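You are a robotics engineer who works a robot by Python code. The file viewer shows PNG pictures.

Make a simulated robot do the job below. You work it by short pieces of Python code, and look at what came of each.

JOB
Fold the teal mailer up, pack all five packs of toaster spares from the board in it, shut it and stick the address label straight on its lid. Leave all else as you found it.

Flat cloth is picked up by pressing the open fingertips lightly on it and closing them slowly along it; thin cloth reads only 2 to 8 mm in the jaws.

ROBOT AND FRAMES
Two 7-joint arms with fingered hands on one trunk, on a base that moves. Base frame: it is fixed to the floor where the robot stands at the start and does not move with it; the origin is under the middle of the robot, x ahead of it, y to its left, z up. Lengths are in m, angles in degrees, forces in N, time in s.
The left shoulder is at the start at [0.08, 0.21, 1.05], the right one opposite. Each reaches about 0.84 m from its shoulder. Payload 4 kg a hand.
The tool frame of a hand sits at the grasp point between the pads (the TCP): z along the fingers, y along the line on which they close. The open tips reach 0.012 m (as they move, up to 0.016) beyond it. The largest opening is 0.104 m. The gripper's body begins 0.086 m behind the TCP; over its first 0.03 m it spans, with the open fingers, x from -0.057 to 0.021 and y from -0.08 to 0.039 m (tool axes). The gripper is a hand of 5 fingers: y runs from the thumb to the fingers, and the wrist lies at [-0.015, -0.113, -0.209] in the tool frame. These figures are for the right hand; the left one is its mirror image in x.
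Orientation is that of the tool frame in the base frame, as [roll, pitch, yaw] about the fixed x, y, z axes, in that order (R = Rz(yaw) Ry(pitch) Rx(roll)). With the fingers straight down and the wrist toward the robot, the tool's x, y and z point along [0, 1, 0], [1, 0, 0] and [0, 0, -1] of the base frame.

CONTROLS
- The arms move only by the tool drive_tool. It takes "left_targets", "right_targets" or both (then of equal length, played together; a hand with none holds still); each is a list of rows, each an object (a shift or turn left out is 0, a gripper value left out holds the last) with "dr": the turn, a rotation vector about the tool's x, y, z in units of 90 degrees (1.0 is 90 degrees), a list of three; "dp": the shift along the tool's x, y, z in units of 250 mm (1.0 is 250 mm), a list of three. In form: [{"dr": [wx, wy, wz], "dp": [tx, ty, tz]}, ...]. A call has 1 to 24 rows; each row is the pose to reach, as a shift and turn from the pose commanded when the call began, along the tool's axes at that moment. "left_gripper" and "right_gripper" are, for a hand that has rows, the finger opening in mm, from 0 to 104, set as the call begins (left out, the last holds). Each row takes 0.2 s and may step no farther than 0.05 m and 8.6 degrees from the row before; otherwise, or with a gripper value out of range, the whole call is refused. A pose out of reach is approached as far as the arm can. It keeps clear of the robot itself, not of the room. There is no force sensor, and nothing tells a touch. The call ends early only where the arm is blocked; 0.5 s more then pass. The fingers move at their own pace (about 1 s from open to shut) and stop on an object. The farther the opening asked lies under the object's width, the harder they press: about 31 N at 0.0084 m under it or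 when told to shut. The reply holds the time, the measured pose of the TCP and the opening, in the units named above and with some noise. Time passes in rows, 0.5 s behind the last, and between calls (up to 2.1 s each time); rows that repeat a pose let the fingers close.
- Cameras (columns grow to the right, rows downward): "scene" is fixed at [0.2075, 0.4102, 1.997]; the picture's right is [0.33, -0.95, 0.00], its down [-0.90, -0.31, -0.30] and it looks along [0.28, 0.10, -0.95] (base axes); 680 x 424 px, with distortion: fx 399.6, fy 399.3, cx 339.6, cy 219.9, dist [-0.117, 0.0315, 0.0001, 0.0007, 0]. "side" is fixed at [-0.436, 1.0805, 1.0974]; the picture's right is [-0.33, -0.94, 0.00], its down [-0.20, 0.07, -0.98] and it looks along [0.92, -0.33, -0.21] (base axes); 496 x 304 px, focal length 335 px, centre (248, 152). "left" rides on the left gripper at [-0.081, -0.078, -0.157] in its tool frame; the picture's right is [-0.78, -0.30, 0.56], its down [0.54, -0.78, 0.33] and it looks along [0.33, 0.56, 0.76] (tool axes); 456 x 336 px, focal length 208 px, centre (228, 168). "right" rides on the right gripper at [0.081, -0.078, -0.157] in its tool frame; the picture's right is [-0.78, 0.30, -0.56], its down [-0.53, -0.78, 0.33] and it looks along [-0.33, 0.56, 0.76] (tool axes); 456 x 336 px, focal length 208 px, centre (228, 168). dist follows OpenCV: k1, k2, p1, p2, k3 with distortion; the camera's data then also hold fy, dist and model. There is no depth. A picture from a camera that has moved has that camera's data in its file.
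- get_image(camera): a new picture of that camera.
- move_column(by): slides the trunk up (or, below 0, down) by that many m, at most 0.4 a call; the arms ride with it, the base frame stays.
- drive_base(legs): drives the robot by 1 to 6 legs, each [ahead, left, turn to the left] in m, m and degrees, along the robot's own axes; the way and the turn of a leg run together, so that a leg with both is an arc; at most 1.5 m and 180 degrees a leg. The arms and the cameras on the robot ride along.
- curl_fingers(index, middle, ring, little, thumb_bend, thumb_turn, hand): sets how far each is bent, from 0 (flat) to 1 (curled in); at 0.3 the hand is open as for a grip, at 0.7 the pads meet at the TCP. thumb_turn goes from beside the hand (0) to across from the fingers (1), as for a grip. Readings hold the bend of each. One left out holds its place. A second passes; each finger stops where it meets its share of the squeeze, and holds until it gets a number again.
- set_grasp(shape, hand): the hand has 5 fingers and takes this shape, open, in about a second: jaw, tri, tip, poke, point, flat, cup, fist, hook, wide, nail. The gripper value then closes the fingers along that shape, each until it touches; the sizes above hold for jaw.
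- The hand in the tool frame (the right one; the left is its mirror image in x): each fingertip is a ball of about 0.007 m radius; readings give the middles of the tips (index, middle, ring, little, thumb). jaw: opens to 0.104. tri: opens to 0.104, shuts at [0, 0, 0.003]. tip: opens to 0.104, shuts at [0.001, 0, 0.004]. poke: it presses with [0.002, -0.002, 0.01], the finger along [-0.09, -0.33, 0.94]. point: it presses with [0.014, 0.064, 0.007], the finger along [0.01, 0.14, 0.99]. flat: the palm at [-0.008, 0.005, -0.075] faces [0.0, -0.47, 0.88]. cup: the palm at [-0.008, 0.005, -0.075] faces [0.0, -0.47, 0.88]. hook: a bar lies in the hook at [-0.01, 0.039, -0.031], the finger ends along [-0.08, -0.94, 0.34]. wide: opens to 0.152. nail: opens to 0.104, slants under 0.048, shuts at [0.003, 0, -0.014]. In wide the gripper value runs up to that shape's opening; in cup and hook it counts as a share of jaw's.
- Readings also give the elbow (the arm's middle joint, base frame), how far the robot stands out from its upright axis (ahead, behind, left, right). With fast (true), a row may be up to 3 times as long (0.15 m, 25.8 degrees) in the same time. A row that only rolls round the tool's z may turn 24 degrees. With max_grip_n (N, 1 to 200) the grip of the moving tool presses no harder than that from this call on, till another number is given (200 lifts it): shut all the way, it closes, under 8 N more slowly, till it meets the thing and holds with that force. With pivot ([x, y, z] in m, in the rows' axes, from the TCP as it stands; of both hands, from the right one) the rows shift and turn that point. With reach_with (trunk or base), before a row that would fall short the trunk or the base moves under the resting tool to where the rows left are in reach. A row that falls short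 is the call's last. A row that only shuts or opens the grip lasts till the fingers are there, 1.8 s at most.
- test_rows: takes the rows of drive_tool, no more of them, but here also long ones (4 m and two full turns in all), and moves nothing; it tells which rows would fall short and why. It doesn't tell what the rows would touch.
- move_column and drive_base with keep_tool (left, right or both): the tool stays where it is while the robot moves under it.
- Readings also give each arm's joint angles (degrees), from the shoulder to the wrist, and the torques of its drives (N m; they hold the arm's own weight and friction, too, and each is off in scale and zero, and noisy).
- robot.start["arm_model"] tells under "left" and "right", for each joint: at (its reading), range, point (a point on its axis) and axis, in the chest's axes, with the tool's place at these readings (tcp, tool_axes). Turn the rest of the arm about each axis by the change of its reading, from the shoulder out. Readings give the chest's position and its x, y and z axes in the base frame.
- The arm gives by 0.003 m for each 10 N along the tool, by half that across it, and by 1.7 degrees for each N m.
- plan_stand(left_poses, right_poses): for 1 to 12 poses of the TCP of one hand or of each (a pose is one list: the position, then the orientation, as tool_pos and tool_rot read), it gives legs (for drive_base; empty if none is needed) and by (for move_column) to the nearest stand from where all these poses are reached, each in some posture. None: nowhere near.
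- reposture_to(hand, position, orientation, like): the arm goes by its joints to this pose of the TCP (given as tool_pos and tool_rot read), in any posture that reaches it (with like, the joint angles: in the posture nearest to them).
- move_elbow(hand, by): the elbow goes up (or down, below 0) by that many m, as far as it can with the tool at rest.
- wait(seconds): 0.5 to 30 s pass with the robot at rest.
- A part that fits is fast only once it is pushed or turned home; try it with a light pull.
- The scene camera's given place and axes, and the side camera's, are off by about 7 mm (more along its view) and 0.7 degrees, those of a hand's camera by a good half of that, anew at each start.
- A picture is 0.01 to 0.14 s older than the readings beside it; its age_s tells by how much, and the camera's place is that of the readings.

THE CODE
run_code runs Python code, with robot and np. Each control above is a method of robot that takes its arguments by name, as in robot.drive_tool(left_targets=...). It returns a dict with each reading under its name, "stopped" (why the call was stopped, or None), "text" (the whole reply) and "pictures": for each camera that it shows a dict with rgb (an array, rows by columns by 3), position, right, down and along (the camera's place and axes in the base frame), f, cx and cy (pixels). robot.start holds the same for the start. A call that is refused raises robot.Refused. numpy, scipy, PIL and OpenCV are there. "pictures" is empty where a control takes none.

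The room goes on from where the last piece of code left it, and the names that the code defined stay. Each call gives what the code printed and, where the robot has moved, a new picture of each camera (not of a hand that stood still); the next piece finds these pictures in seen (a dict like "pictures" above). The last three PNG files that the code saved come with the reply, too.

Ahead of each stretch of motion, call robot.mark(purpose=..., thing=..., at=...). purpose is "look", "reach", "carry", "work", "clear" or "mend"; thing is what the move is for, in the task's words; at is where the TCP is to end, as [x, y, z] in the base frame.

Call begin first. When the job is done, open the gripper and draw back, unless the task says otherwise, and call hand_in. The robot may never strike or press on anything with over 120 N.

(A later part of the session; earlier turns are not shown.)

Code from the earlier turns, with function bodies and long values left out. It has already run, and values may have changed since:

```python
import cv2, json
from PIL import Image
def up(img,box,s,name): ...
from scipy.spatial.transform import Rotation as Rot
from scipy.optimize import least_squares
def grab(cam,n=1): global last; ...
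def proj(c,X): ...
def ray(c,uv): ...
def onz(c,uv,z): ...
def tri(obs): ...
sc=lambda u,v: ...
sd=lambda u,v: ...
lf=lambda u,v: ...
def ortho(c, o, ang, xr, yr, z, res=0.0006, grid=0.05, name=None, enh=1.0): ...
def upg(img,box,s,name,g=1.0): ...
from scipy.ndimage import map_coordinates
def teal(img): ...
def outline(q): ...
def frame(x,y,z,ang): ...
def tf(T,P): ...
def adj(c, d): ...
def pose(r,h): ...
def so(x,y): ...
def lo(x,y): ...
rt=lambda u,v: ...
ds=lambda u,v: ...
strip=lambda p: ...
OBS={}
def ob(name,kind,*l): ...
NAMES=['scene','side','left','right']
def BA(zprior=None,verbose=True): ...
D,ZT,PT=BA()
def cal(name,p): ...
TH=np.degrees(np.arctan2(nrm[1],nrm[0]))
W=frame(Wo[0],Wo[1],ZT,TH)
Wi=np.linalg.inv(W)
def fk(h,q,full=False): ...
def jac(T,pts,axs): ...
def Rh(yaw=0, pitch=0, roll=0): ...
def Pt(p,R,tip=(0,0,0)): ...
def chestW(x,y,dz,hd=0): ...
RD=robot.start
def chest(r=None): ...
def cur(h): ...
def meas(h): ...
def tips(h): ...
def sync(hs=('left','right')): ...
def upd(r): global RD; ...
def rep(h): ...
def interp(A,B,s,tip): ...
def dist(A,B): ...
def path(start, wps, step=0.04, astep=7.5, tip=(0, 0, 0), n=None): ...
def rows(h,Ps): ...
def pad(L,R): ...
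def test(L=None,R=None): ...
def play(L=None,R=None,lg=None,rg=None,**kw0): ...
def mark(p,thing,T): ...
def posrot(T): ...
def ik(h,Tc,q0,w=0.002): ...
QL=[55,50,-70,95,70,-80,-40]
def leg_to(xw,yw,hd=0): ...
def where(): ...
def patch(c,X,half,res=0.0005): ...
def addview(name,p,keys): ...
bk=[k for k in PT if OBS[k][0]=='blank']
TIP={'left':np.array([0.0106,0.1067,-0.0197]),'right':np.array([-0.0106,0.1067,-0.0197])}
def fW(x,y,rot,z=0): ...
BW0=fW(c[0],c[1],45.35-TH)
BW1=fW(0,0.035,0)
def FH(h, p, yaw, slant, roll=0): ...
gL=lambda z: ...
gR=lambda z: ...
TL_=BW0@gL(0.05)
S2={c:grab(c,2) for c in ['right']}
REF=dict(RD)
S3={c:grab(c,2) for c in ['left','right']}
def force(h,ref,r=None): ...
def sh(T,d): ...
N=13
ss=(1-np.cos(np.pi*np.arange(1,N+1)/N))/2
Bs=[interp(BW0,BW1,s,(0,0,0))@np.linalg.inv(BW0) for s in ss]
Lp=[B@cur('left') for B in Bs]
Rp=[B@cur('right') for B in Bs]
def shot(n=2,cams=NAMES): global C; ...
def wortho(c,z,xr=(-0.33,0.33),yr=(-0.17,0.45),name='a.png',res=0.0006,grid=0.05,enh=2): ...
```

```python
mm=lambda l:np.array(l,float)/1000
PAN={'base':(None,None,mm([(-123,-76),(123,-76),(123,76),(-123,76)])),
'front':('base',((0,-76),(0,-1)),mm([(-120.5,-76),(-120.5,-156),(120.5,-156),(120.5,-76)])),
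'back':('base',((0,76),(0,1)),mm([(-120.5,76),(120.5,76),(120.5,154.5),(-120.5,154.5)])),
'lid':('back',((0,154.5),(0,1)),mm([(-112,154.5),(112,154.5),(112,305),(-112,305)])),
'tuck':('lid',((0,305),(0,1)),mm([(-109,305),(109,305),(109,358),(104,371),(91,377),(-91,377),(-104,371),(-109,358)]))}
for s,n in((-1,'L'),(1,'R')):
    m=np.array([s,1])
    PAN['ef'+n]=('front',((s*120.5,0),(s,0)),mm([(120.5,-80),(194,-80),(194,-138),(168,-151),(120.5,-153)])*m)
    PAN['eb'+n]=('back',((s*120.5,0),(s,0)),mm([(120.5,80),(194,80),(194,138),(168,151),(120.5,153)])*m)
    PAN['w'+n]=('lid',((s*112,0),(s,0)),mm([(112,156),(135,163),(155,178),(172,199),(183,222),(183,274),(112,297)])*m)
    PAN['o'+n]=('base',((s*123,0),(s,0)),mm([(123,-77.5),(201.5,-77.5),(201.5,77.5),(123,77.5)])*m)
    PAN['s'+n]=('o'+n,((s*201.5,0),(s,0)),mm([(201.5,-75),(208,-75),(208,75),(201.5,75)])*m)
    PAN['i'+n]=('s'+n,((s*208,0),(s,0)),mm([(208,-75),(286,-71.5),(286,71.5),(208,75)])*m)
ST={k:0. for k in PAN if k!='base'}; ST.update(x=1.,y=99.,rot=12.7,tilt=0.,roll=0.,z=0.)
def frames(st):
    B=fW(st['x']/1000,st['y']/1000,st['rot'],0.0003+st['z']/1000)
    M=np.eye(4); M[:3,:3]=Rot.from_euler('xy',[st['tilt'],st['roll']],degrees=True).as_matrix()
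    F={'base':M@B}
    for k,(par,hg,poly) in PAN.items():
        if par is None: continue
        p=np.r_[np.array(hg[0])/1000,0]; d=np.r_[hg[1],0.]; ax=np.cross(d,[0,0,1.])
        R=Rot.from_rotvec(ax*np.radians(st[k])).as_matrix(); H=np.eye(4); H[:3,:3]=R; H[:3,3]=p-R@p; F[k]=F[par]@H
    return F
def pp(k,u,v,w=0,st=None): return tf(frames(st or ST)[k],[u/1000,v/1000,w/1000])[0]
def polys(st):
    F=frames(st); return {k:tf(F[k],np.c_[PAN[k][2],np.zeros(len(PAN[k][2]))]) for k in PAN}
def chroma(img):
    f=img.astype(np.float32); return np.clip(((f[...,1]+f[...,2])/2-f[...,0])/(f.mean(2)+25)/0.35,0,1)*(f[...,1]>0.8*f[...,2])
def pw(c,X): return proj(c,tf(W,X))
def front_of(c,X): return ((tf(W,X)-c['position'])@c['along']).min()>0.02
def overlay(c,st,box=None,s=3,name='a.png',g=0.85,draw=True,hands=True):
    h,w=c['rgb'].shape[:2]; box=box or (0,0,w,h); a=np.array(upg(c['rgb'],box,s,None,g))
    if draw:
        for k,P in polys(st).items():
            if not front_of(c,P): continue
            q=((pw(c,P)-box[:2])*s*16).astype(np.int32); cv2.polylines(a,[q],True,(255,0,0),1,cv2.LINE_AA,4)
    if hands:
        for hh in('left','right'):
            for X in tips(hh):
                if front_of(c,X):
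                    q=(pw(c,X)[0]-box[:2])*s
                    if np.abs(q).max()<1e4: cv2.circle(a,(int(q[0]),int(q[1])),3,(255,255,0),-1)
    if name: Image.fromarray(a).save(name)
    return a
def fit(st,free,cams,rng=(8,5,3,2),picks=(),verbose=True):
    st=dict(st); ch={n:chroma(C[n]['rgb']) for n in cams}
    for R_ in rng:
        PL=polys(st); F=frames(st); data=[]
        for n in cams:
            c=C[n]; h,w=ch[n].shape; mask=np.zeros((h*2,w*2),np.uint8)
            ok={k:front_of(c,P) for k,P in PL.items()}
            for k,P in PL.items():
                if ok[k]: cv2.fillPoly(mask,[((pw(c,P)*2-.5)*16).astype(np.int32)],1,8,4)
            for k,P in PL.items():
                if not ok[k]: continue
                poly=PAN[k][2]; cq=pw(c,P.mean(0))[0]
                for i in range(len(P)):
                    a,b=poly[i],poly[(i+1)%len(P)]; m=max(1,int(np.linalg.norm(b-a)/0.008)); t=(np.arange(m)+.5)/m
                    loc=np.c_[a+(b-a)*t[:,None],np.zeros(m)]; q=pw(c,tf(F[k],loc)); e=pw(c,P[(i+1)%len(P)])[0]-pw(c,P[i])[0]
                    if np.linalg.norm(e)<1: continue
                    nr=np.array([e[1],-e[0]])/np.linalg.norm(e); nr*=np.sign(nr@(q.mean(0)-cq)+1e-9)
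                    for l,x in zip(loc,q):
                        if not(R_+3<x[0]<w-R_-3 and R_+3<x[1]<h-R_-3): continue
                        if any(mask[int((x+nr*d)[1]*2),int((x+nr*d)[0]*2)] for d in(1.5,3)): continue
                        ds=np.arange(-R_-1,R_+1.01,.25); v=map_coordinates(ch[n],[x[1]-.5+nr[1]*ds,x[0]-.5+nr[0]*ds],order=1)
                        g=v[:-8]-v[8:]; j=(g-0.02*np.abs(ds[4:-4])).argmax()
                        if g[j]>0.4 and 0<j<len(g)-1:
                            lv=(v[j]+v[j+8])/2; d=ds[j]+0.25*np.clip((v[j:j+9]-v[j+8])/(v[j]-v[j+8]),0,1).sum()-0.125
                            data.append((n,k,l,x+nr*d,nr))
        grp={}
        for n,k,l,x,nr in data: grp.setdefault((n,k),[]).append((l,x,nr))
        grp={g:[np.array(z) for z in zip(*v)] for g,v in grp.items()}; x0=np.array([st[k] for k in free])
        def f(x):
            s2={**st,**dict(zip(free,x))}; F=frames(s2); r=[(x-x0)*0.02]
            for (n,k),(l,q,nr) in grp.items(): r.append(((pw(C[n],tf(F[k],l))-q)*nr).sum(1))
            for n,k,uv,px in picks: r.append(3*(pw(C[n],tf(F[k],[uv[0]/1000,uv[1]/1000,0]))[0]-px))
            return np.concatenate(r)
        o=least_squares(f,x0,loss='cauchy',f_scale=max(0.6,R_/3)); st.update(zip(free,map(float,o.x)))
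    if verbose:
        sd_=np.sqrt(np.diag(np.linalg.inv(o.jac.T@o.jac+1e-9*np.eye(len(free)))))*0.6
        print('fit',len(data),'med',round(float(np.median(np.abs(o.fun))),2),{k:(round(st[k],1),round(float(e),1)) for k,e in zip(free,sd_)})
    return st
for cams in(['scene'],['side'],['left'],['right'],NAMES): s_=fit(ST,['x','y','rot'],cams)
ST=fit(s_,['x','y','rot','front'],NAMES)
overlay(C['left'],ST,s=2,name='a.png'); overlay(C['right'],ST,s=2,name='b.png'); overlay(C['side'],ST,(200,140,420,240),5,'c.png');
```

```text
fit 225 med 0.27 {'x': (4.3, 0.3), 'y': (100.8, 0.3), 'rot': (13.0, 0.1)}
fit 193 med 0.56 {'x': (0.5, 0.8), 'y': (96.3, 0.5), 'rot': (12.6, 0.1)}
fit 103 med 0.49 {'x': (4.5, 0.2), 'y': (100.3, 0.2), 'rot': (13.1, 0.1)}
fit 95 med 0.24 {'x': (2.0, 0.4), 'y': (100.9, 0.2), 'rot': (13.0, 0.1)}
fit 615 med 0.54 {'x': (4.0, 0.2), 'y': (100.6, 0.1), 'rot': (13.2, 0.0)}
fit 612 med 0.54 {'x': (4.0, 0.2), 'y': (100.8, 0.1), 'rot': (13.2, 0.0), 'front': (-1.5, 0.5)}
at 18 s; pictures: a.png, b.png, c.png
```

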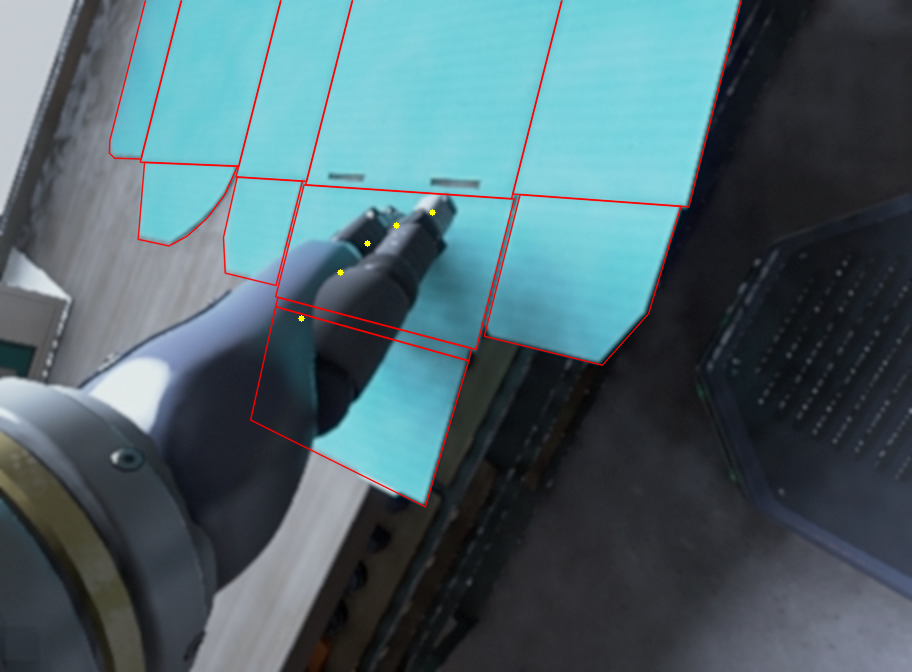

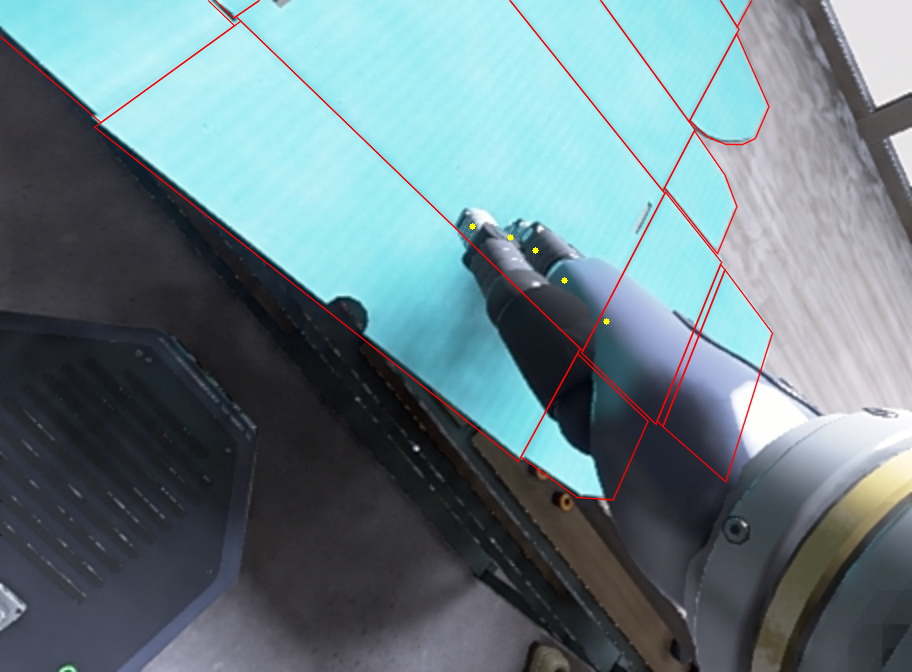

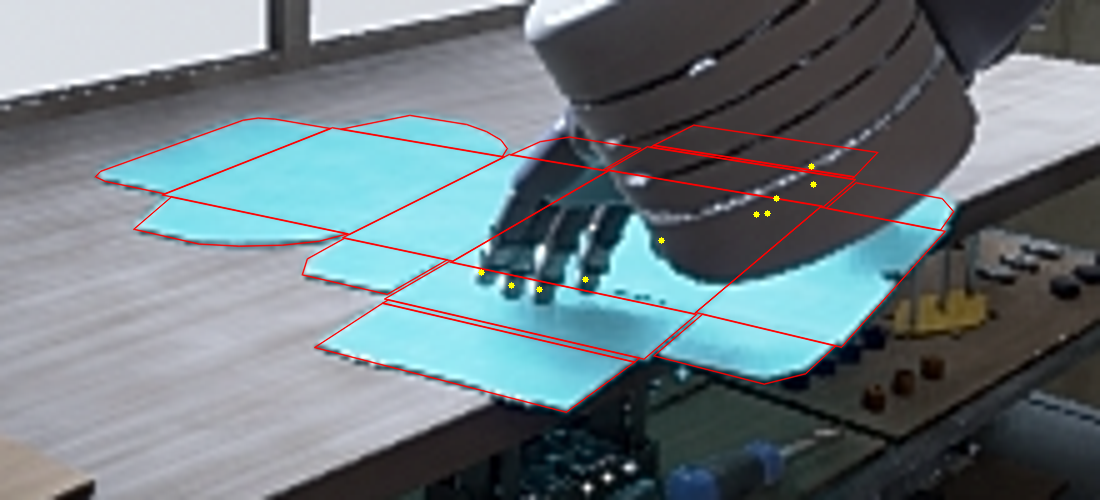

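```python
BA_=fW(0.004,0.1007,13.1)
L0=sh(cur('left'),(0,0,-0.003)); R0=sh(cur('right'),(0,0,-0.003))
ss=np.linspace(0,0.5,7)[1:]
Bs=[interp(BA_,BW1,s,(0,0,0))@np.linalg.inv(BA_) for s in ss]
Lp=[L0]+[B@L0 for B in Bs]; Rp=[R0]+[B@R0 for B in Bs]
mark('carry','teal mailer',Rp[-1])
play(Lp,Rp); rep('left'); rep('right')
shot(); ST.update(x=2,y=75,rot=8); ST=fit(ST,['x','y','rot'],['scene','left','right'],rng=(12,8,5,3,2))
overlay(C['scene'],ST,(230,130,460,340),4,'a.png');
```

```text
left t 20.2 tcp [-211.7  -40.9   17.5] err [1.5 3.1 3.1] [ 1.5 -1.1  0.3] gap 0.0961 bend [0.0, 0.0, 0.01, 0.01, 0.32, 0.0]
   q [82.1, 65.6, -111.1, 123.0, 54.6, -65.6, 9.5] tau [0.3, 7.58, 0.44, 1.18, 0.5, -1.08, 0.06] elbow [-0.49 -0.27  0.25]
   tips [[-140.9, 29.1, 16.5], [-153.1, 50.9, 9.0], [-174.5, 56.7, 15.8], [-205.2, 56.6, 31.5], [-138.3, -14.5, 48.3]]
right t 20.2 tcp [ 83.1 -82.7  14.6] err [-0.7  5.5  0.3] [ 2.6  0.6 -0.5] gap 0.0961 bend [0.0, 0.0, 0.0, 0.0, 0.7, 0.0]
   q [53.4, 45.4, -112.4, 128.4, 22.3, -92.8, 62.1] tau [-1.65, 1.63, -0.85, 3.55, 1.69, -0.51, -0.22] elbow [ 0.39 -0.18  0.16]
   tips [[50.6, 11.1, 14.0], [69.6, 26.0, 6.9], [91.9, 23.0, 12.6], [118.1, 11.4, 31.0], [28.3, -26.2, 45.0]]
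fit 422 med 0.47 {'x': (2.7, 0.2), 'y': (88.1, 0.1), 'rot': (11.8, 0.0)}
at 20 s; pictures: scene, right, left, side, a.png
```

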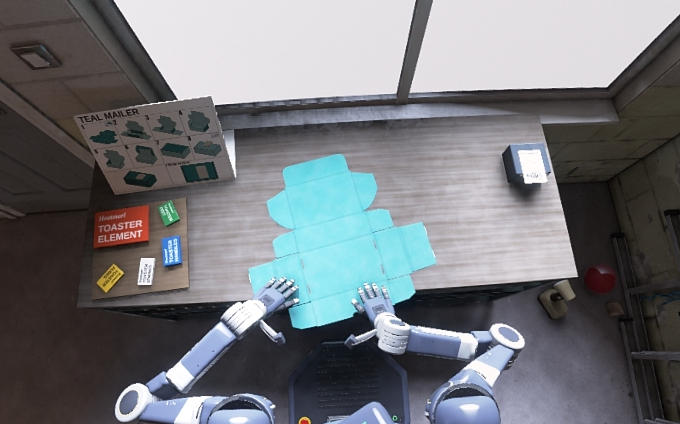

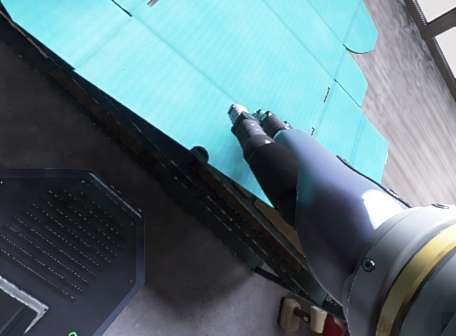

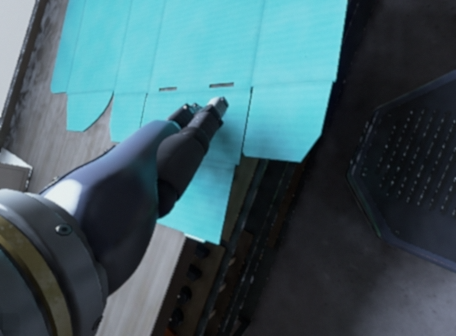

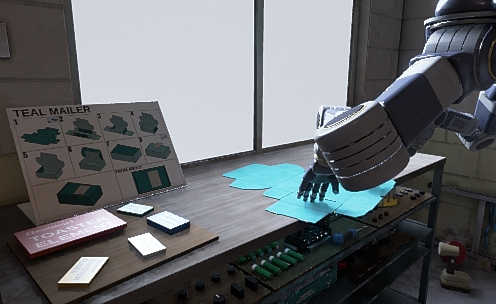

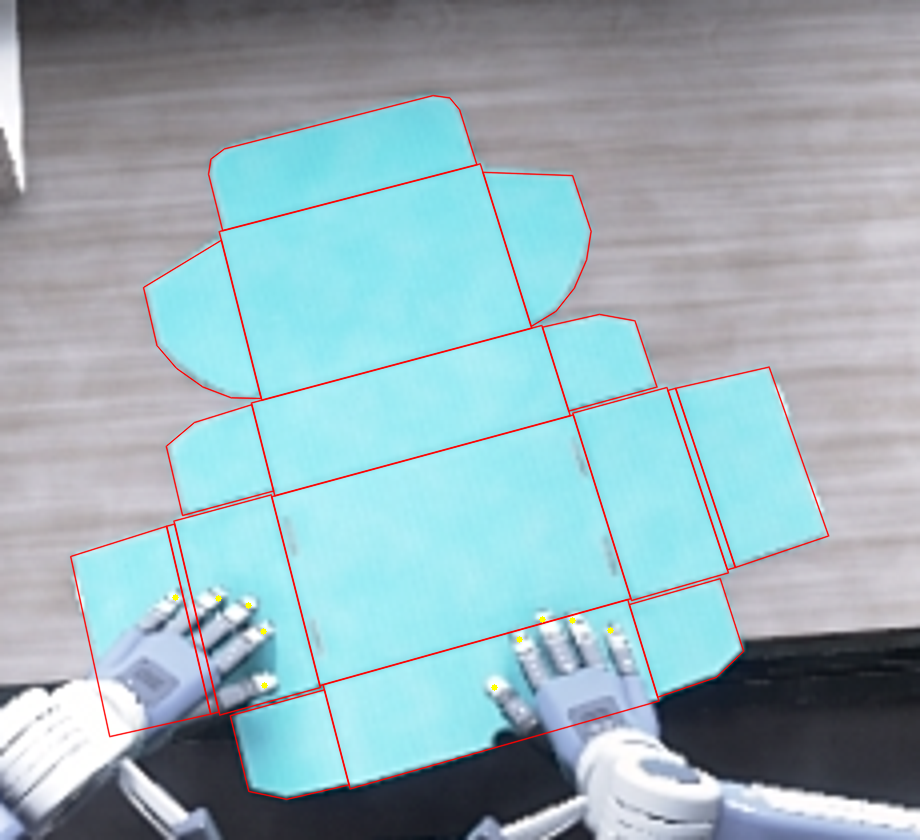

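```python
FL=np.array([[-0.0121,0.0957,-0.025],[0.0106,0.1067,-0.0197],[0.0314,0.0967,-0.0244],[0.0536,0.0736,-0.0346],[-0.0411,0.0559,-0.0472]])
FLAT={'left':FL,'right':FL*[-1,1,1]}
def BF(st=None): 
    st=st or ST; return fW(st['x']/1000,st['y']/1000,st['rot'])
def touch(h,k,st,u,v,R,side=-1,gap=0,fi=1,use=(0,1,2,3),tp=None):
    # hand pose with fingertip fi at (u,v) of panel k, the foremost tip just touching its outer (side=-1) face
    tp=FLAT[h] if tp is None else tp
    F=frames(st)[k]; n=F[:3,2]*side; T=Pt(tf(F,[u/1000,v/1000,0])[0],R,tp[fi])
    d=((tf(T,tp[list(use)])-F[:3,3])@n).min(); return sh(T,n*(0.0078+gap-d))
def arm(h,T,Cw,q0=None):
    q,e,pts=ik(h,np.linalg.inv(Cw)@T,q0 if q0 is not None else QL); print(h,np.round(q),round(e,4),'elbow',np.round(tf(Cw,pts[3])[0],2),'wrist',np.round(tf(Cw,pts[5])[0],2)); return q
def frontpose(a,gap=0): return touch('left','front',{**ST,'front':a},-45,-135,Rh(-42,28-(12+max(a,0)*0.11)),gap=gap)
HOLD=BF()@FH('right',(0.055,0.035,0.008),20,58)
for y,dz in[(-0.5,0.08),(-0.53,0.08)]:
    Cw=chestW(-0.005,y,dz,-1); print(y)
    arm('right',HOLD,Cw)
    for a in(0,60,115): arm('left',frontpose(a),Cw,RD['left_joint angles'])
for a in(0,30,60,90,115): print(a,np.round(tf(np.linalg.inv(BF()),tf(frontpose(a),FL))*1000).tolist())
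```

```text
-0.5
right [ 17.  73. -80.  60.  69. -83.   9.] 0.0 elbow [ 0.31 -0.16  0.28] wrist [0.1  0.05 0.28]
left [  73.   55. -139.  109.  -14.  -25.   62.] 0.0 elbow [-0.46 -0.35  0.21] wrist [-0.19 -0.25  0.11]
left [  72.   56. -124.  120.   20.  -41.   33.] 0.0 elbow [-0.46 -0.35  0.21] wrist [-0.18 -0.23  0.19]
left [ 53.  14. -64. 113.  29. -81. -20.] 0.0 elbow [-0.27 -0.39  0.08] wrist [-0.19 -0.15  0.24]
-0.53
right [ 12.  73. -76.  49.  68. -82.   3.] 0.0 elbow [ 0.29 -0.18  0.28] wrist [0.1  0.05 0.28]
left [  73.   51. -131.  106.    3.  -23.   42.] 0.0 elbow [-0.45 -0.39  0.19] wrist [-0.19 -0.25  0.11]
left [  72.   48. -116.  115.   30.  -45.   17.] 0.0 elbow [-0.44 -0.39  0.18] wrist [-0.18 -0.23  0.19]
left [ 52.  26. -70. 107.  36. -75. -13.] 0.0 elbow [-0.32 -0.38  0.1 ] wrist [-0.19 -0.15  0.24]
0 [[-41.0, -160.0, -11.0], [-45.0, -135.0, -13.0], [-66.0, -125.0, -11.0], [-99.0, -121.0, -8.0], [-60.0, -210.0, -0.0]]
30 [[-41.0, -163.0, 14.0], [-45.0, -138.0, 12.0], [-66.0, -127.0, 14.0], [-99.0, -124.0, 19.0], [-59.0, -212.0, 27.0]]
60 [[-41.0, -152.0, 43.0], [-45.0, -127.0, 39.0], [-66.0, -116.0, 42.0], [-99.0, -113.0, 48.0], [-59.0, -201.0, 58.0]]
90 [[-41.0, -123.0, 63.0], [-45.0, -98.0, 59.0], [-66.0, -88.0, 63.0], [-98.0, -84.0, 71.0], [-58.0, -171.0, 81.0]]
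115 [[-41.0, -90.0, 65.0], [-45.0, -65.0, 60.0], [-66.0, -55.0, 65.0], [-98.0, -51.0, 73.0], [-57.0, -138.0, 85.0]]
at 20 s; pictures: none, as the robot has not moved
```

```python
def frontpose(a,gap=0): return touch('left','front',{**ST,'front':a},-50,-131,Rh(-25,28-(12+max(a,0)*0.11)),gap=gap)
HOV=sh(HOLD,(0,0,0.012))
mark('reach','teal mailer',HOV)
Rp=path(cur('right'),[(sh(cur('right'),(0,0.003,0.018)),0.012),HOV],tip=TIP['right'],step=0.03)
Lp=path(cur('left'),[sh(cur('left'),(0,0,0.035))],n=len(Rp))
play(Lp,Rp); rep('left'); rep('right')
upd(robot.drive_base(legs=[[-0.145,0,0]],keep_tool='right')); where(); rep('right'); sync(); rep('left'); REF=dict(RD)
shot(); ST=fit(ST,['x','y','rot'],['scene','left','right'])
P0=frontpose(0,0.004); Pa=sh(P0,BF()[:3,:3]@np.array([-0.015,-0.05,0]))
Lp=path(cur('left'),[sh(Pa,(0,-0.005,0.03)),(Pa,0.02),(P0,0.02)],tip=TIP['left']); test(L=Lp)
for P in Lp: print(np.round(tf(np.linalg.inv(BF()),tf(P,FL[:4]))*1000).tolist())
```

```text
left t 22.5 tcp [-214.7  -43.7   48.8] err [-1.4  0.3 -0.6] [ 0.1 -0.2  0.1] gap 0.0961 bend [0.0, 0.02, 0.01, 0.0, 0.32, 0.0]
   q [80.0, 69.2, -104.1, 125.6, 61.4, -71.4, 10.7] tau [0.33, 7.35, 3.38, 2.2, -0.05, 0.5, 0.17] elbow [-0.49 -0.26  0.27]
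   tips [[-143.6, 26.0, 44.9], [-161.4, 41.5, 31.5], [-177.1, 53.7, 44.0], [-207.6, 53.6, 60.7], [-140.7, -16.8, 77.8]]
right t 22.5 tcp [91.7 40.6 52.5] err [-2.5 -0.5 -3.8] [ 0.3  0.4 -0.2] gap 0.0961 bend [0.0, 0.0, 0.0, 0.0, 0.7, 0.0]
   q [31.1, 60.4, -79.8, 96.2, 57.7, -95.1, 26.3] tau [-0.44, 7.58, 4.0, 3.49, -0.12, 0.29, -0.16] elbow [ 0.36 -0.08  0.22]
   tips [[32.5, 116.1, 26.7], [47.6, 133.7, 18.2], [68.1, 140.2, 24.6], [93.9, 142.1, 46.8], [18.8, 81.3, 64.8]]
robot in W [-0.0055 -0.5189  0.    ] hd -0.87 chest z 1.1285
right t 26.1 tcp [93.1 40.  50.9] err [-1.2 -1.1 -5.4] [ 0.3  0.4 -0.2] gap 0.0961 bend [0.0, 0.0, 0.0, 0.0, 0.7, 0.0]
   q [14.6, 70.1, -71.2, 56.7, 62.5, -86.2, 5.3] tau [-0.95, 11.42, 3.8, 4.36, 0.0, 0.21, -0.09] elbow [ 0.3  -0.18  0.26]
   tips [[33.9, 115.5, 25.1], [49.0, 133.1, 16.6], [69.5, 139.6, 23.0], [95.3, 141.5, 45.2], [20.2, 80.7, 63.2]]
left t 26.1 tcp [-216.3 -189.7   48.7] err [0. 0. 0.] [0. 0. 0.] gap 0.0961 bend [0.0, 0.01, 0.01, 0.0, 0.32, 0.0]
   q [80.0, 69.2, -104.1, 125.6, 61.4, -71.4, 10.7] tau [0.67, 7.51, 3.45, 2.44, -0.05, 0.47, 0.18] elbow [-0.5  -0.4   0.27]
   tips [[-145.0, -120.1, 44.8], [-159.8, -102.3, 33.2], [-178.5, -92.3, 43.8], [-209.0, -92.4, 60.5], [-142.3, -162.8, 77.8]]
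fit 426 med 0.44 {'x': (1.5, 0.2), 'y': (80.4, 0.2), 'rot': (11.5, 0.0)}
left hand would fall short: row 4, 5, 6, 7 (row 4: joint 3 at its end (1 is at the shoulder); short by 0.004 m and 1.0 degrees; another posture of the arm reaches the last pose; with reach_with the robot looks for a place from which the rows are in reach)
left fingertips at the last pose, as now bent (base frame): [[0.277, 0.441, 0.744], [0.287, 0.463, 0.737], [0.28, 0.485, 0.744], [0.255, 0.509, 0.748], [0.232, 0.413, 0.754]]
[[-157.0, -176.0, 39.0], [-165.0, -153.0, 32.0], [-186.0, -143.0, 38.0], [-216.0, -141.0, 53.0]]
[[-130.0, -185.0, 32.0], [-139.0, -161.0, 27.0], [-161.0, -154.0, 32.0], [-192.0, -154.0, 44.0]]
[[-104.0, -194.0, 26.0], [-113.0, -170.0, 22.0], [-135.0, -164.0, 26.0], [-168.0, -167.0, 35.0]]
[[-77.0, -202.0, 20.0], [-87.0, -179.0, 17.0], [-110.0, -174.0, 20.0], [-143.0, -179.0, 26.0]]
[[-55.0, -208.0, 12.0], [-66.0, -185.0, 10.0], [-89.0, -182.0, 11.0], [-122.0, -189.0, 15.0]]
[[-54.0, -205.0, -8.0], [-65.0, -182.0, -10.0], [-88.0, -178.0, -8.0], [-121.0, -185.0, -5.0]]
[[-50.0, -192.0, -15.0], [-61.0, -169.0, -17.0], [-85.0, -165.0, -15.0], [-117.0, -172.0, -11.0]]
[[-45.0, -173.0, -15.0], [-56.0, -150.0, -17.0], [-79.0, -146.0, -15.0], [-112.0, -153.0, -11.0]]
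[[-39.0, -154.0, -15.0], [-50.0, -131.0, -17.0], [-73.0, -127.0, -15.0], [-106.0, -134.0, -11.0]]
at 26 s; pictures: scene, right, left, side
```

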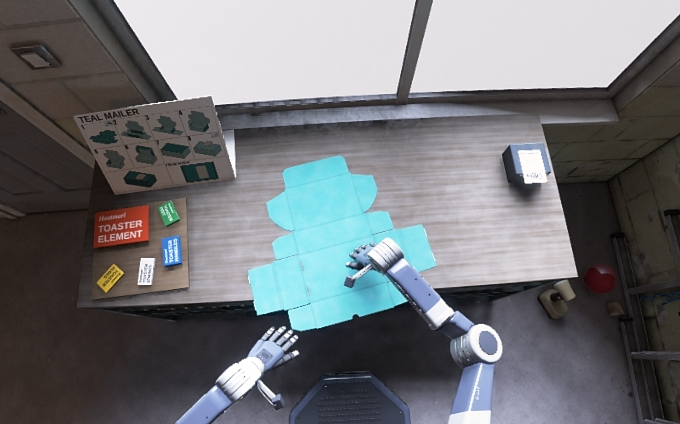

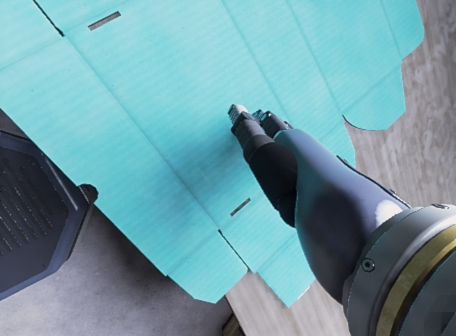

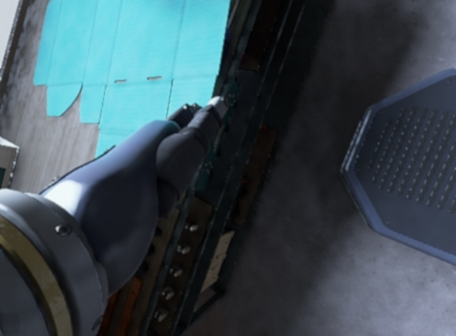

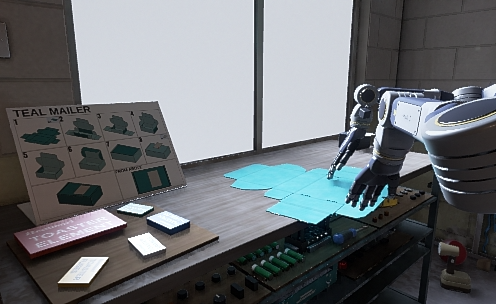

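```python
print(RD['left_fingertips'],RD['right_fingertips'])
for yw,sl in[(-32,20),(-38,20),(-32,27),(-42,15)]:
    def frontpose(a,gap=0): return touch('left','front',{**ST,'front':a},-42,-134,Rh(yw,28-(sl+max(a,0)*(26-sl)/115)),gap=gap)
    P0=frontpose(0,0.006); Pa=sh(P0,BF()[:3,:3]@np.array([-0.015,-0.04,0]))
    Lp=path(cur('left'),[sh(Pa,(0,0,0.035)),(Pa,0.02),(P0,0.02)],tip=TIP['left'])+[frontpose(a) for a in range(15,120,10)]
    print(yw,sl); test(L=Lp)
```

```text
[[-0.0121, 0.0957, -0.025], [0.0106, 0.1035, -0.0153], [0.0314, 0.0967, -0.0244], [0.0551, 0.0735, -0.0349], [-0.0411, 0.0559, -0.0472]] [[0.0107, 0.0957, -0.0245], [-0.0114, 0.106, -0.0206], [-0.0322, 0.0983, -0.0237], [-0.0551, 0.077, -0.0372], [0.0408, 0.0575, -0.0465]]
-32 20
every row is in reach
left fingertips at the last pose, as now bent (base frame): [[0.336, 0.474, 0.822], [0.347, 0.496, 0.812], [0.344, 0.518, 0.821], [0.324, 0.544, 0.831], [0.291, 0.452, 0.842]]
-38 20
every row is in reach
left fingertips at the last pose, as now bent (base frame): [[0.333, 0.475, 0.823], [0.346, 0.495, 0.813], [0.345, 0.517, 0.822], [0.328, 0.545, 0.832], [0.286, 0.457, 0.843]]
-32 27
every row is in reach
left fingertips at the last pose, as now bent (base frame): [[0.336, 0.474, 0.822], [0.347, 0.496, 0.812], [0.344, 0.518, 0.821], [0.324, 0.544, 0.831], [0.291, 0.452, 0.842]]
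-42 15
every row is in reach
left fingertips at the last pose, as now bent (base frame): [[0.33, 0.475, 0.823], [0.345, 0.495, 0.814], [0.346, 0.517, 0.822], [0.331, 0.546, 0.833], [0.282, 0.461, 0.844]]
at 26 s; pictures: scene, side
```

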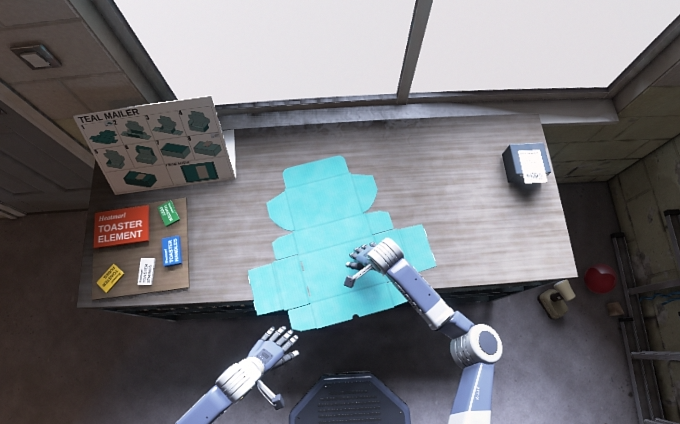

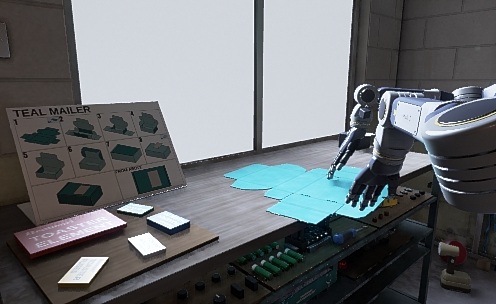

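```python
yw,sl=-32,20
def frontpose(a,gap=0): return touch('left','front',{**ST,'front':a},-42,-134,Rh(yw,28-(sl+max(a,0)*(26-sl)/115)),gap=gap)
P0=frontpose(0,0.009); Pa=sh(P0,BF()[:3,:3]@np.array([-0.015,-0.042,0]))
Lp=path(cur('left'),[sh(Pa,(0,0,0.04)),(Pa,0.02),(P0,0.02)],tip=TIP['left'])
Rp=path(cur('right'),[sh(cur('right'),(0.002,-0.008,-0.004)),(sh(cur('right'),(0.002,-0.008,-0.0145)),0.02)],n=5)
mark('reach','front wall of the teal mailer',P0)
play(Lp,Rp); rep('left'); rep('right'); print(force('right',REF))
```

```text
left t 28.3 tcp [ -57.7 -152.4  -61.8] err [ 0.6 -0.2 -0.8] [ 0.2 -0.   0.2] gap 0.0961 bend [0.0, 0.01, 0.02, 0.0, 0.32, 0.0]
   q [77.9, 38.5, -133.4, 111.8, -1.1, -46.1, 41.1] tau [0.84, 3.1, 2.03, 5.82, -0.58, 0.7, 0.22] elbow [-0.41 -0.41  0.14]
   tips [[0.6, -81.3, -23.4], [-13.9, -61.6, -31.9], [-36.6, -57.9, -26.2], [-67.7, -64.7, -15.9], [2.9, -132.8, -7.2]]
right t 28.3 tcp [93.5 33.4 37.7] err [-1.6  1.4  1.3] [1.5 0.6 0.1] gap 0.0961 bend [0.0, 0.0, 0.0, 0.0, 0.7, 0.0]
   q [16.7, 67.7, -72.0, 60.2, 60.7, -84.3, 6.6] tau [-1.67, 8.63, 2.21, 2.35, 0.16, -0.26, -0.15] elbow [ 0.31 -0.19  0.25]
   tips [[33.9, 109.5, 14.6], [45.9, 130.8, 7.7], [69.4, 133.7, 12.7], [95.4, 135.1, 34.6], [20.6, 73.7, 51.8]]
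[ 1.3 -2.6  7.6]
at 28 s; pictures: scene, right, left, side
```

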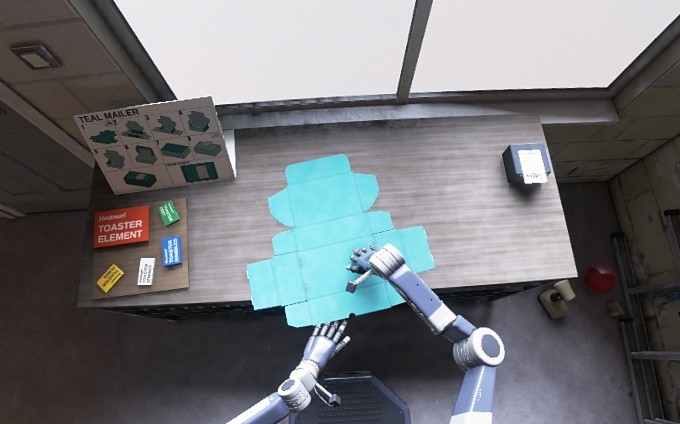

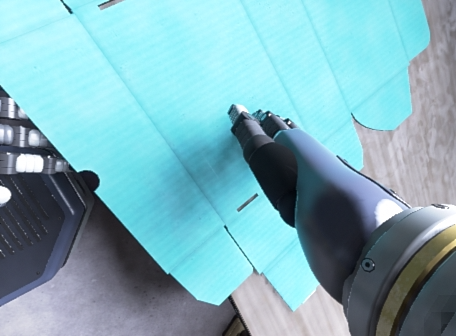

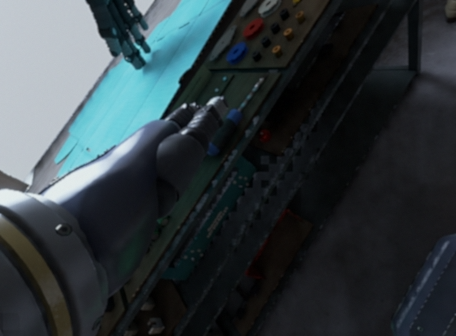

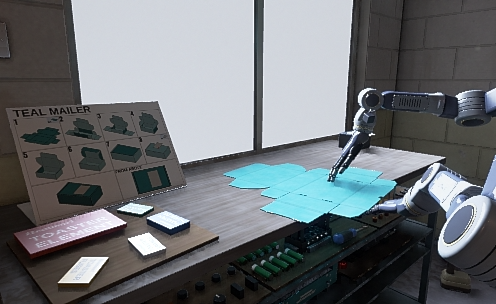

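```python
shot(); ST=fit(ST,['x','y','rot'],['scene','right']); REFL=dict(RD)
Lp=[frontpose(a) for a in np.arange(0,66,8.125)]
mark('work','front wall of the teal mailer',Lp[-1])
play(Lp,[sh(cur('right'),(0,0,-0.002))]); rep('left'); rep('right'); print(force('right',REF))
shot(); ST['front']=66; ST=fit(ST,['x','y','rot','front','efL','efR'],NAMES)
overlay(C['left'],ST,s=2,name='a.png'); overlay(C['right'],ST,s=2,name='b.png'); overlay(C['side'],ST,(210,130,440,240),5,'c.png');
```

```text
fit 337 med 0.39 {'x': (-2.9, 0.2), 'y': (86.0, 0.2), 'rot': (9.4, 0.0)}
left t 30.8 tcp [ -72.5 -130.8   17.2] err [-0.3 -2.5 -0.9] [-0.   0.1  0.3] gap 0.0961 bend [0.0, 0.01, 0.0, 0.02, 0.32, 0.0]
   q [65.9, 44.7, -112.1, 120.6, 19.3, -62.0, 33.7] tau [0.25, 5.86, 5.09, 5.14, -1.12, 1.35, 0.13] elbow [-0.42 -0.36  0.16]
   tips [[-13.1, -57.7, 49.6], [-27.9, -38.5, 40.6], [-51.2, -32.0, 48.5], [-81.1, -41.8, 57.7], [-10.1, -108.2, 68.6]]
right t 30.8 tcp [90.7 37.1 42.3] err [-4.4  5.1  7.9] [3.3 1.6 0.1] gap 0.0961 bend [0.0, 0.0, 0.0, 0.0, 0.7, 0.0]
   q [17.3, 67.5, -71.8, 61.3, 60.1, -83.0, 6.9] tau [-0.39, 4.43, 0.01, 0.72, 0.33, -1.89, -0.16] elbow [ 0.31 -0.19  0.25]
   tips [[30.8, 113.8, 22.5], [44.6, 133.9, 14.6], [66.2, 138.1, 20.8], [92.6, 138.8, 42.3], [18.1, 76.9, 58.9]]
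[-1.2  0.2 13.9]
fit 475 med 0.65 {'x': (-6.8, 0.4), 'y': (95.6, 0.3), 'rot': (6.5, 0.1), 'front': (40.0, 0.5), 'efL': (-0.9, 2.6), 'efR': (27.9, 1.5)}
at 31 s; pictures: scene, right, left, side, a.png, b.png, c.png
```

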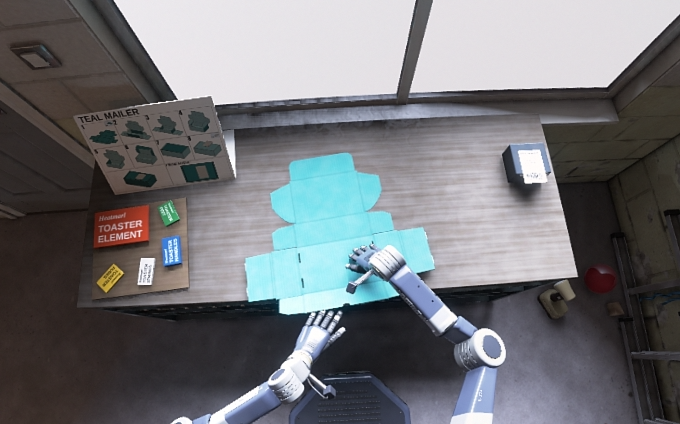

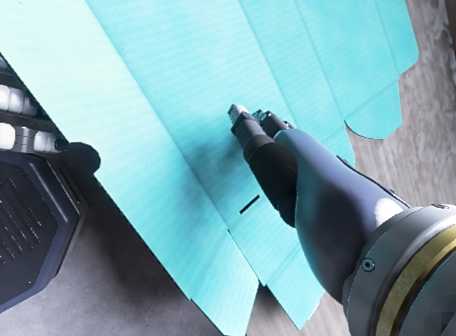

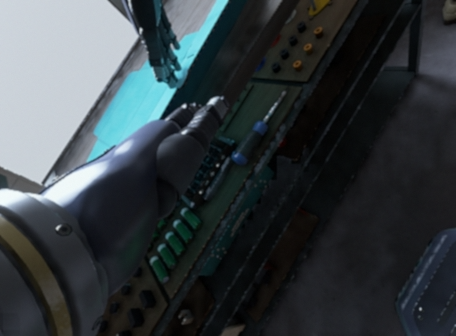

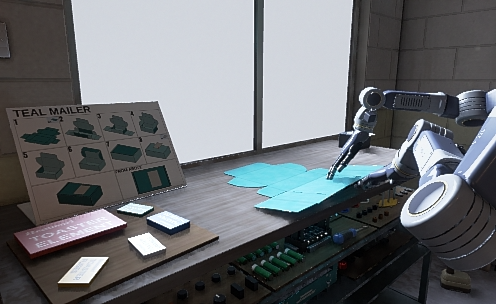

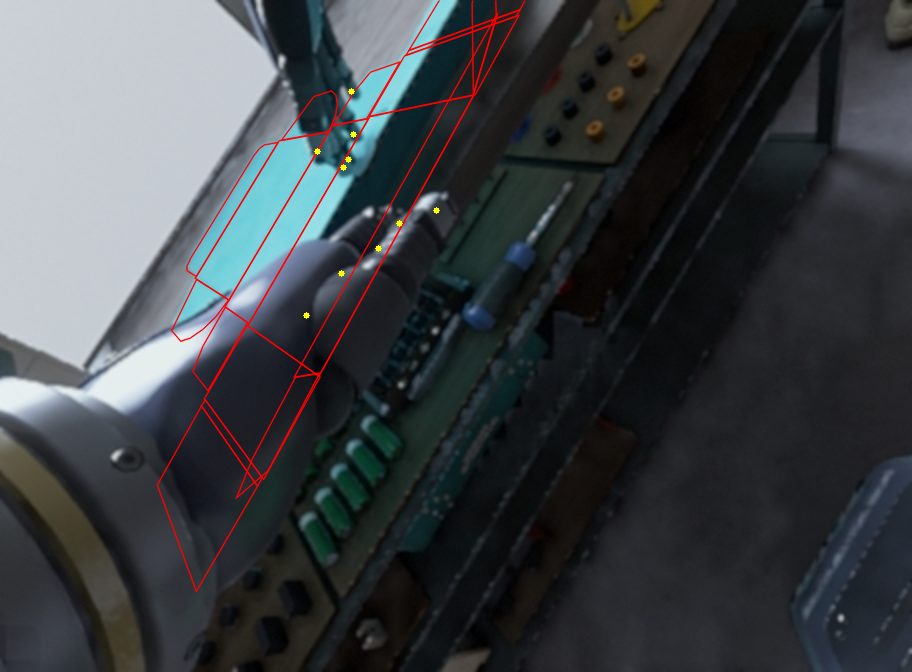

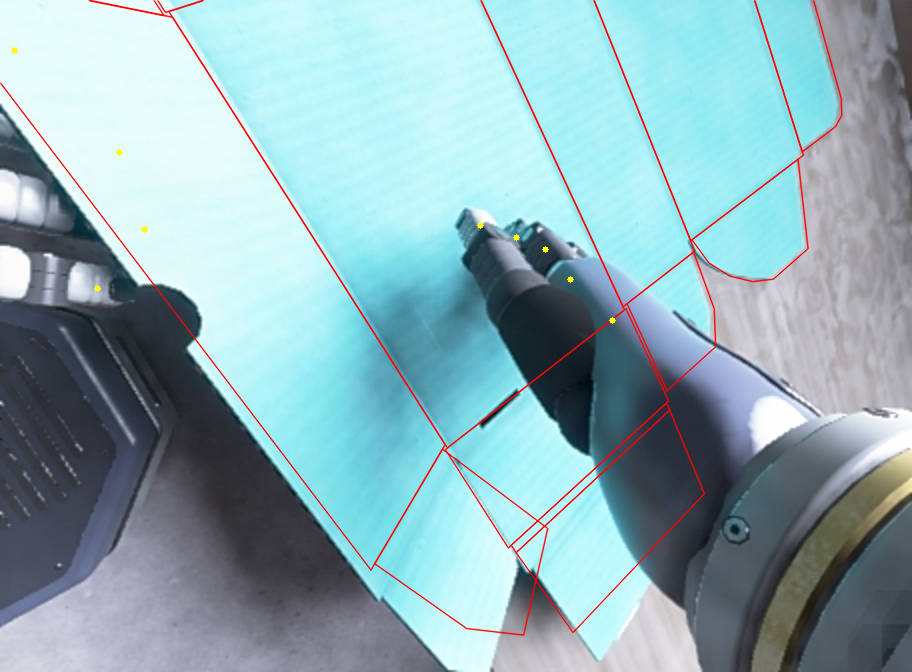

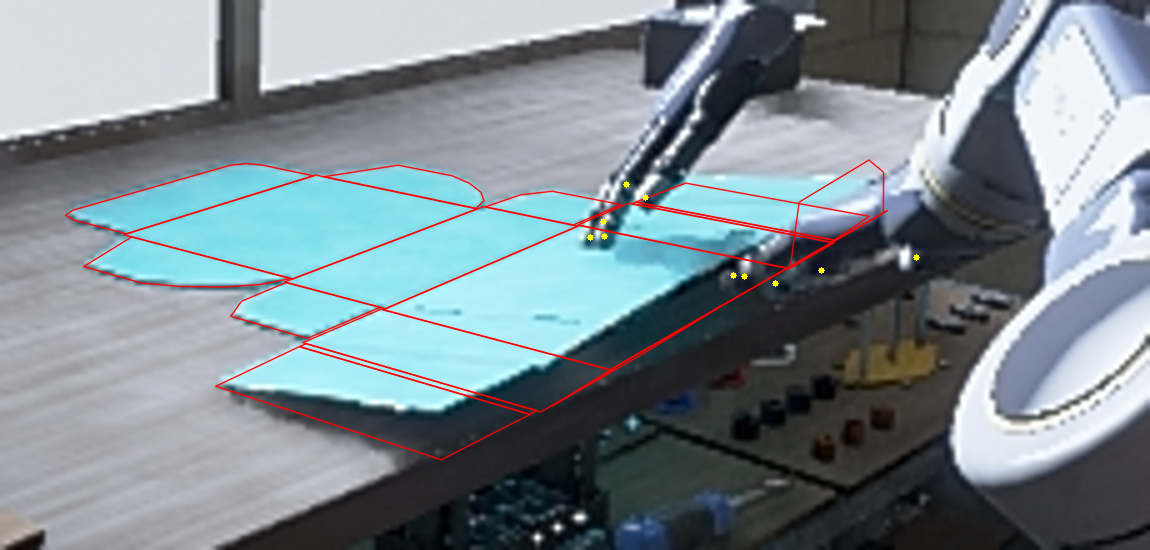

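```python
def frames(st):
    B=fW(st['x']/1000,st['y']/1000,st['rot'],0.0003+st['z']/1000)
    M=np.eye(4); M[:3,:3]=Rot.from_euler('xy',[st['tilt'],st['roll']],degrees=True).as_matrix()
    F={'base':B@M}
    for k,(par,hg,poly) in PAN.items():
        if par is None: continue
        p=np.r_[np.array(hg[0])/1000,0]; d=np.r_[hg[1],0.]; ax=np.cross(d,[0,0,1.])
        R=Rot.from_rotvec(ax*np.radians(st[k])).as_matrix(); H=np.eye(4); H[:3,:3]=R; H[:3,3]=p-R@p; F[k]=F[par]@H
    return F
def chroma(img):
    f=img.astype(np.float32); return np.clip(((f[...,1]+f[...,2])/2-f[...,0])/(f.mean(2)+12)/0.3,0,1)*(f[...,1]>0.75*f[...,2])*np.clip((f[...,1]-18)/15,0,1)
ST.update(tilt=-10,z=13.3,back=10,front=22,efL=0,efR=0)
ST=fit(ST,['x','y','rot','z','tilt','back','front'],NAMES,rng=(10,6,4,2,2))
overlay(C['left'],ST,s=2,name='a.png'); overlay(C['right'],ST,s=2,name='b.png'); overlay(C['side'],ST,(210,130,440,240),5,'c.png');
print(tf(np.linalg.inv(frames(ST)['front']),tips('left'))*1000, tf(np.linalg.inv(frames(ST)['base']),tips('right'))*1000)
```

```text
fit 572 med 0.33 {'x': (-7.8, 0.3), 'y': (94.8, 0.2), 'rot': (6.3, 0.1), 'z': (14.2, 0.3), 'tilt': (-7.6, 0.2), 'back': (7.7, 0.3), 'front': (31.8, 0.5)}
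[[ -22.0755 -150.3363  -28.6893]
 [ -34.7223 -128.6125  -22.4964]
 [ -57.144  -126.734   -10.6749]
 [ -87.8979 -137.5256   -7.6638]
 [ -24.6913 -201.3905  -46.1396]] [[ 40.3729  13.4938   9.9181]
 [ 56.3375  32.809    4.5291]
 [ 78.2759  33.747   10.9078]
 [104.5841  28.7227  31.955 ]
 [ 23.6894 -26.3466  41.2814]]
at 31 s; pictures: a.png, b.png, c.png
```

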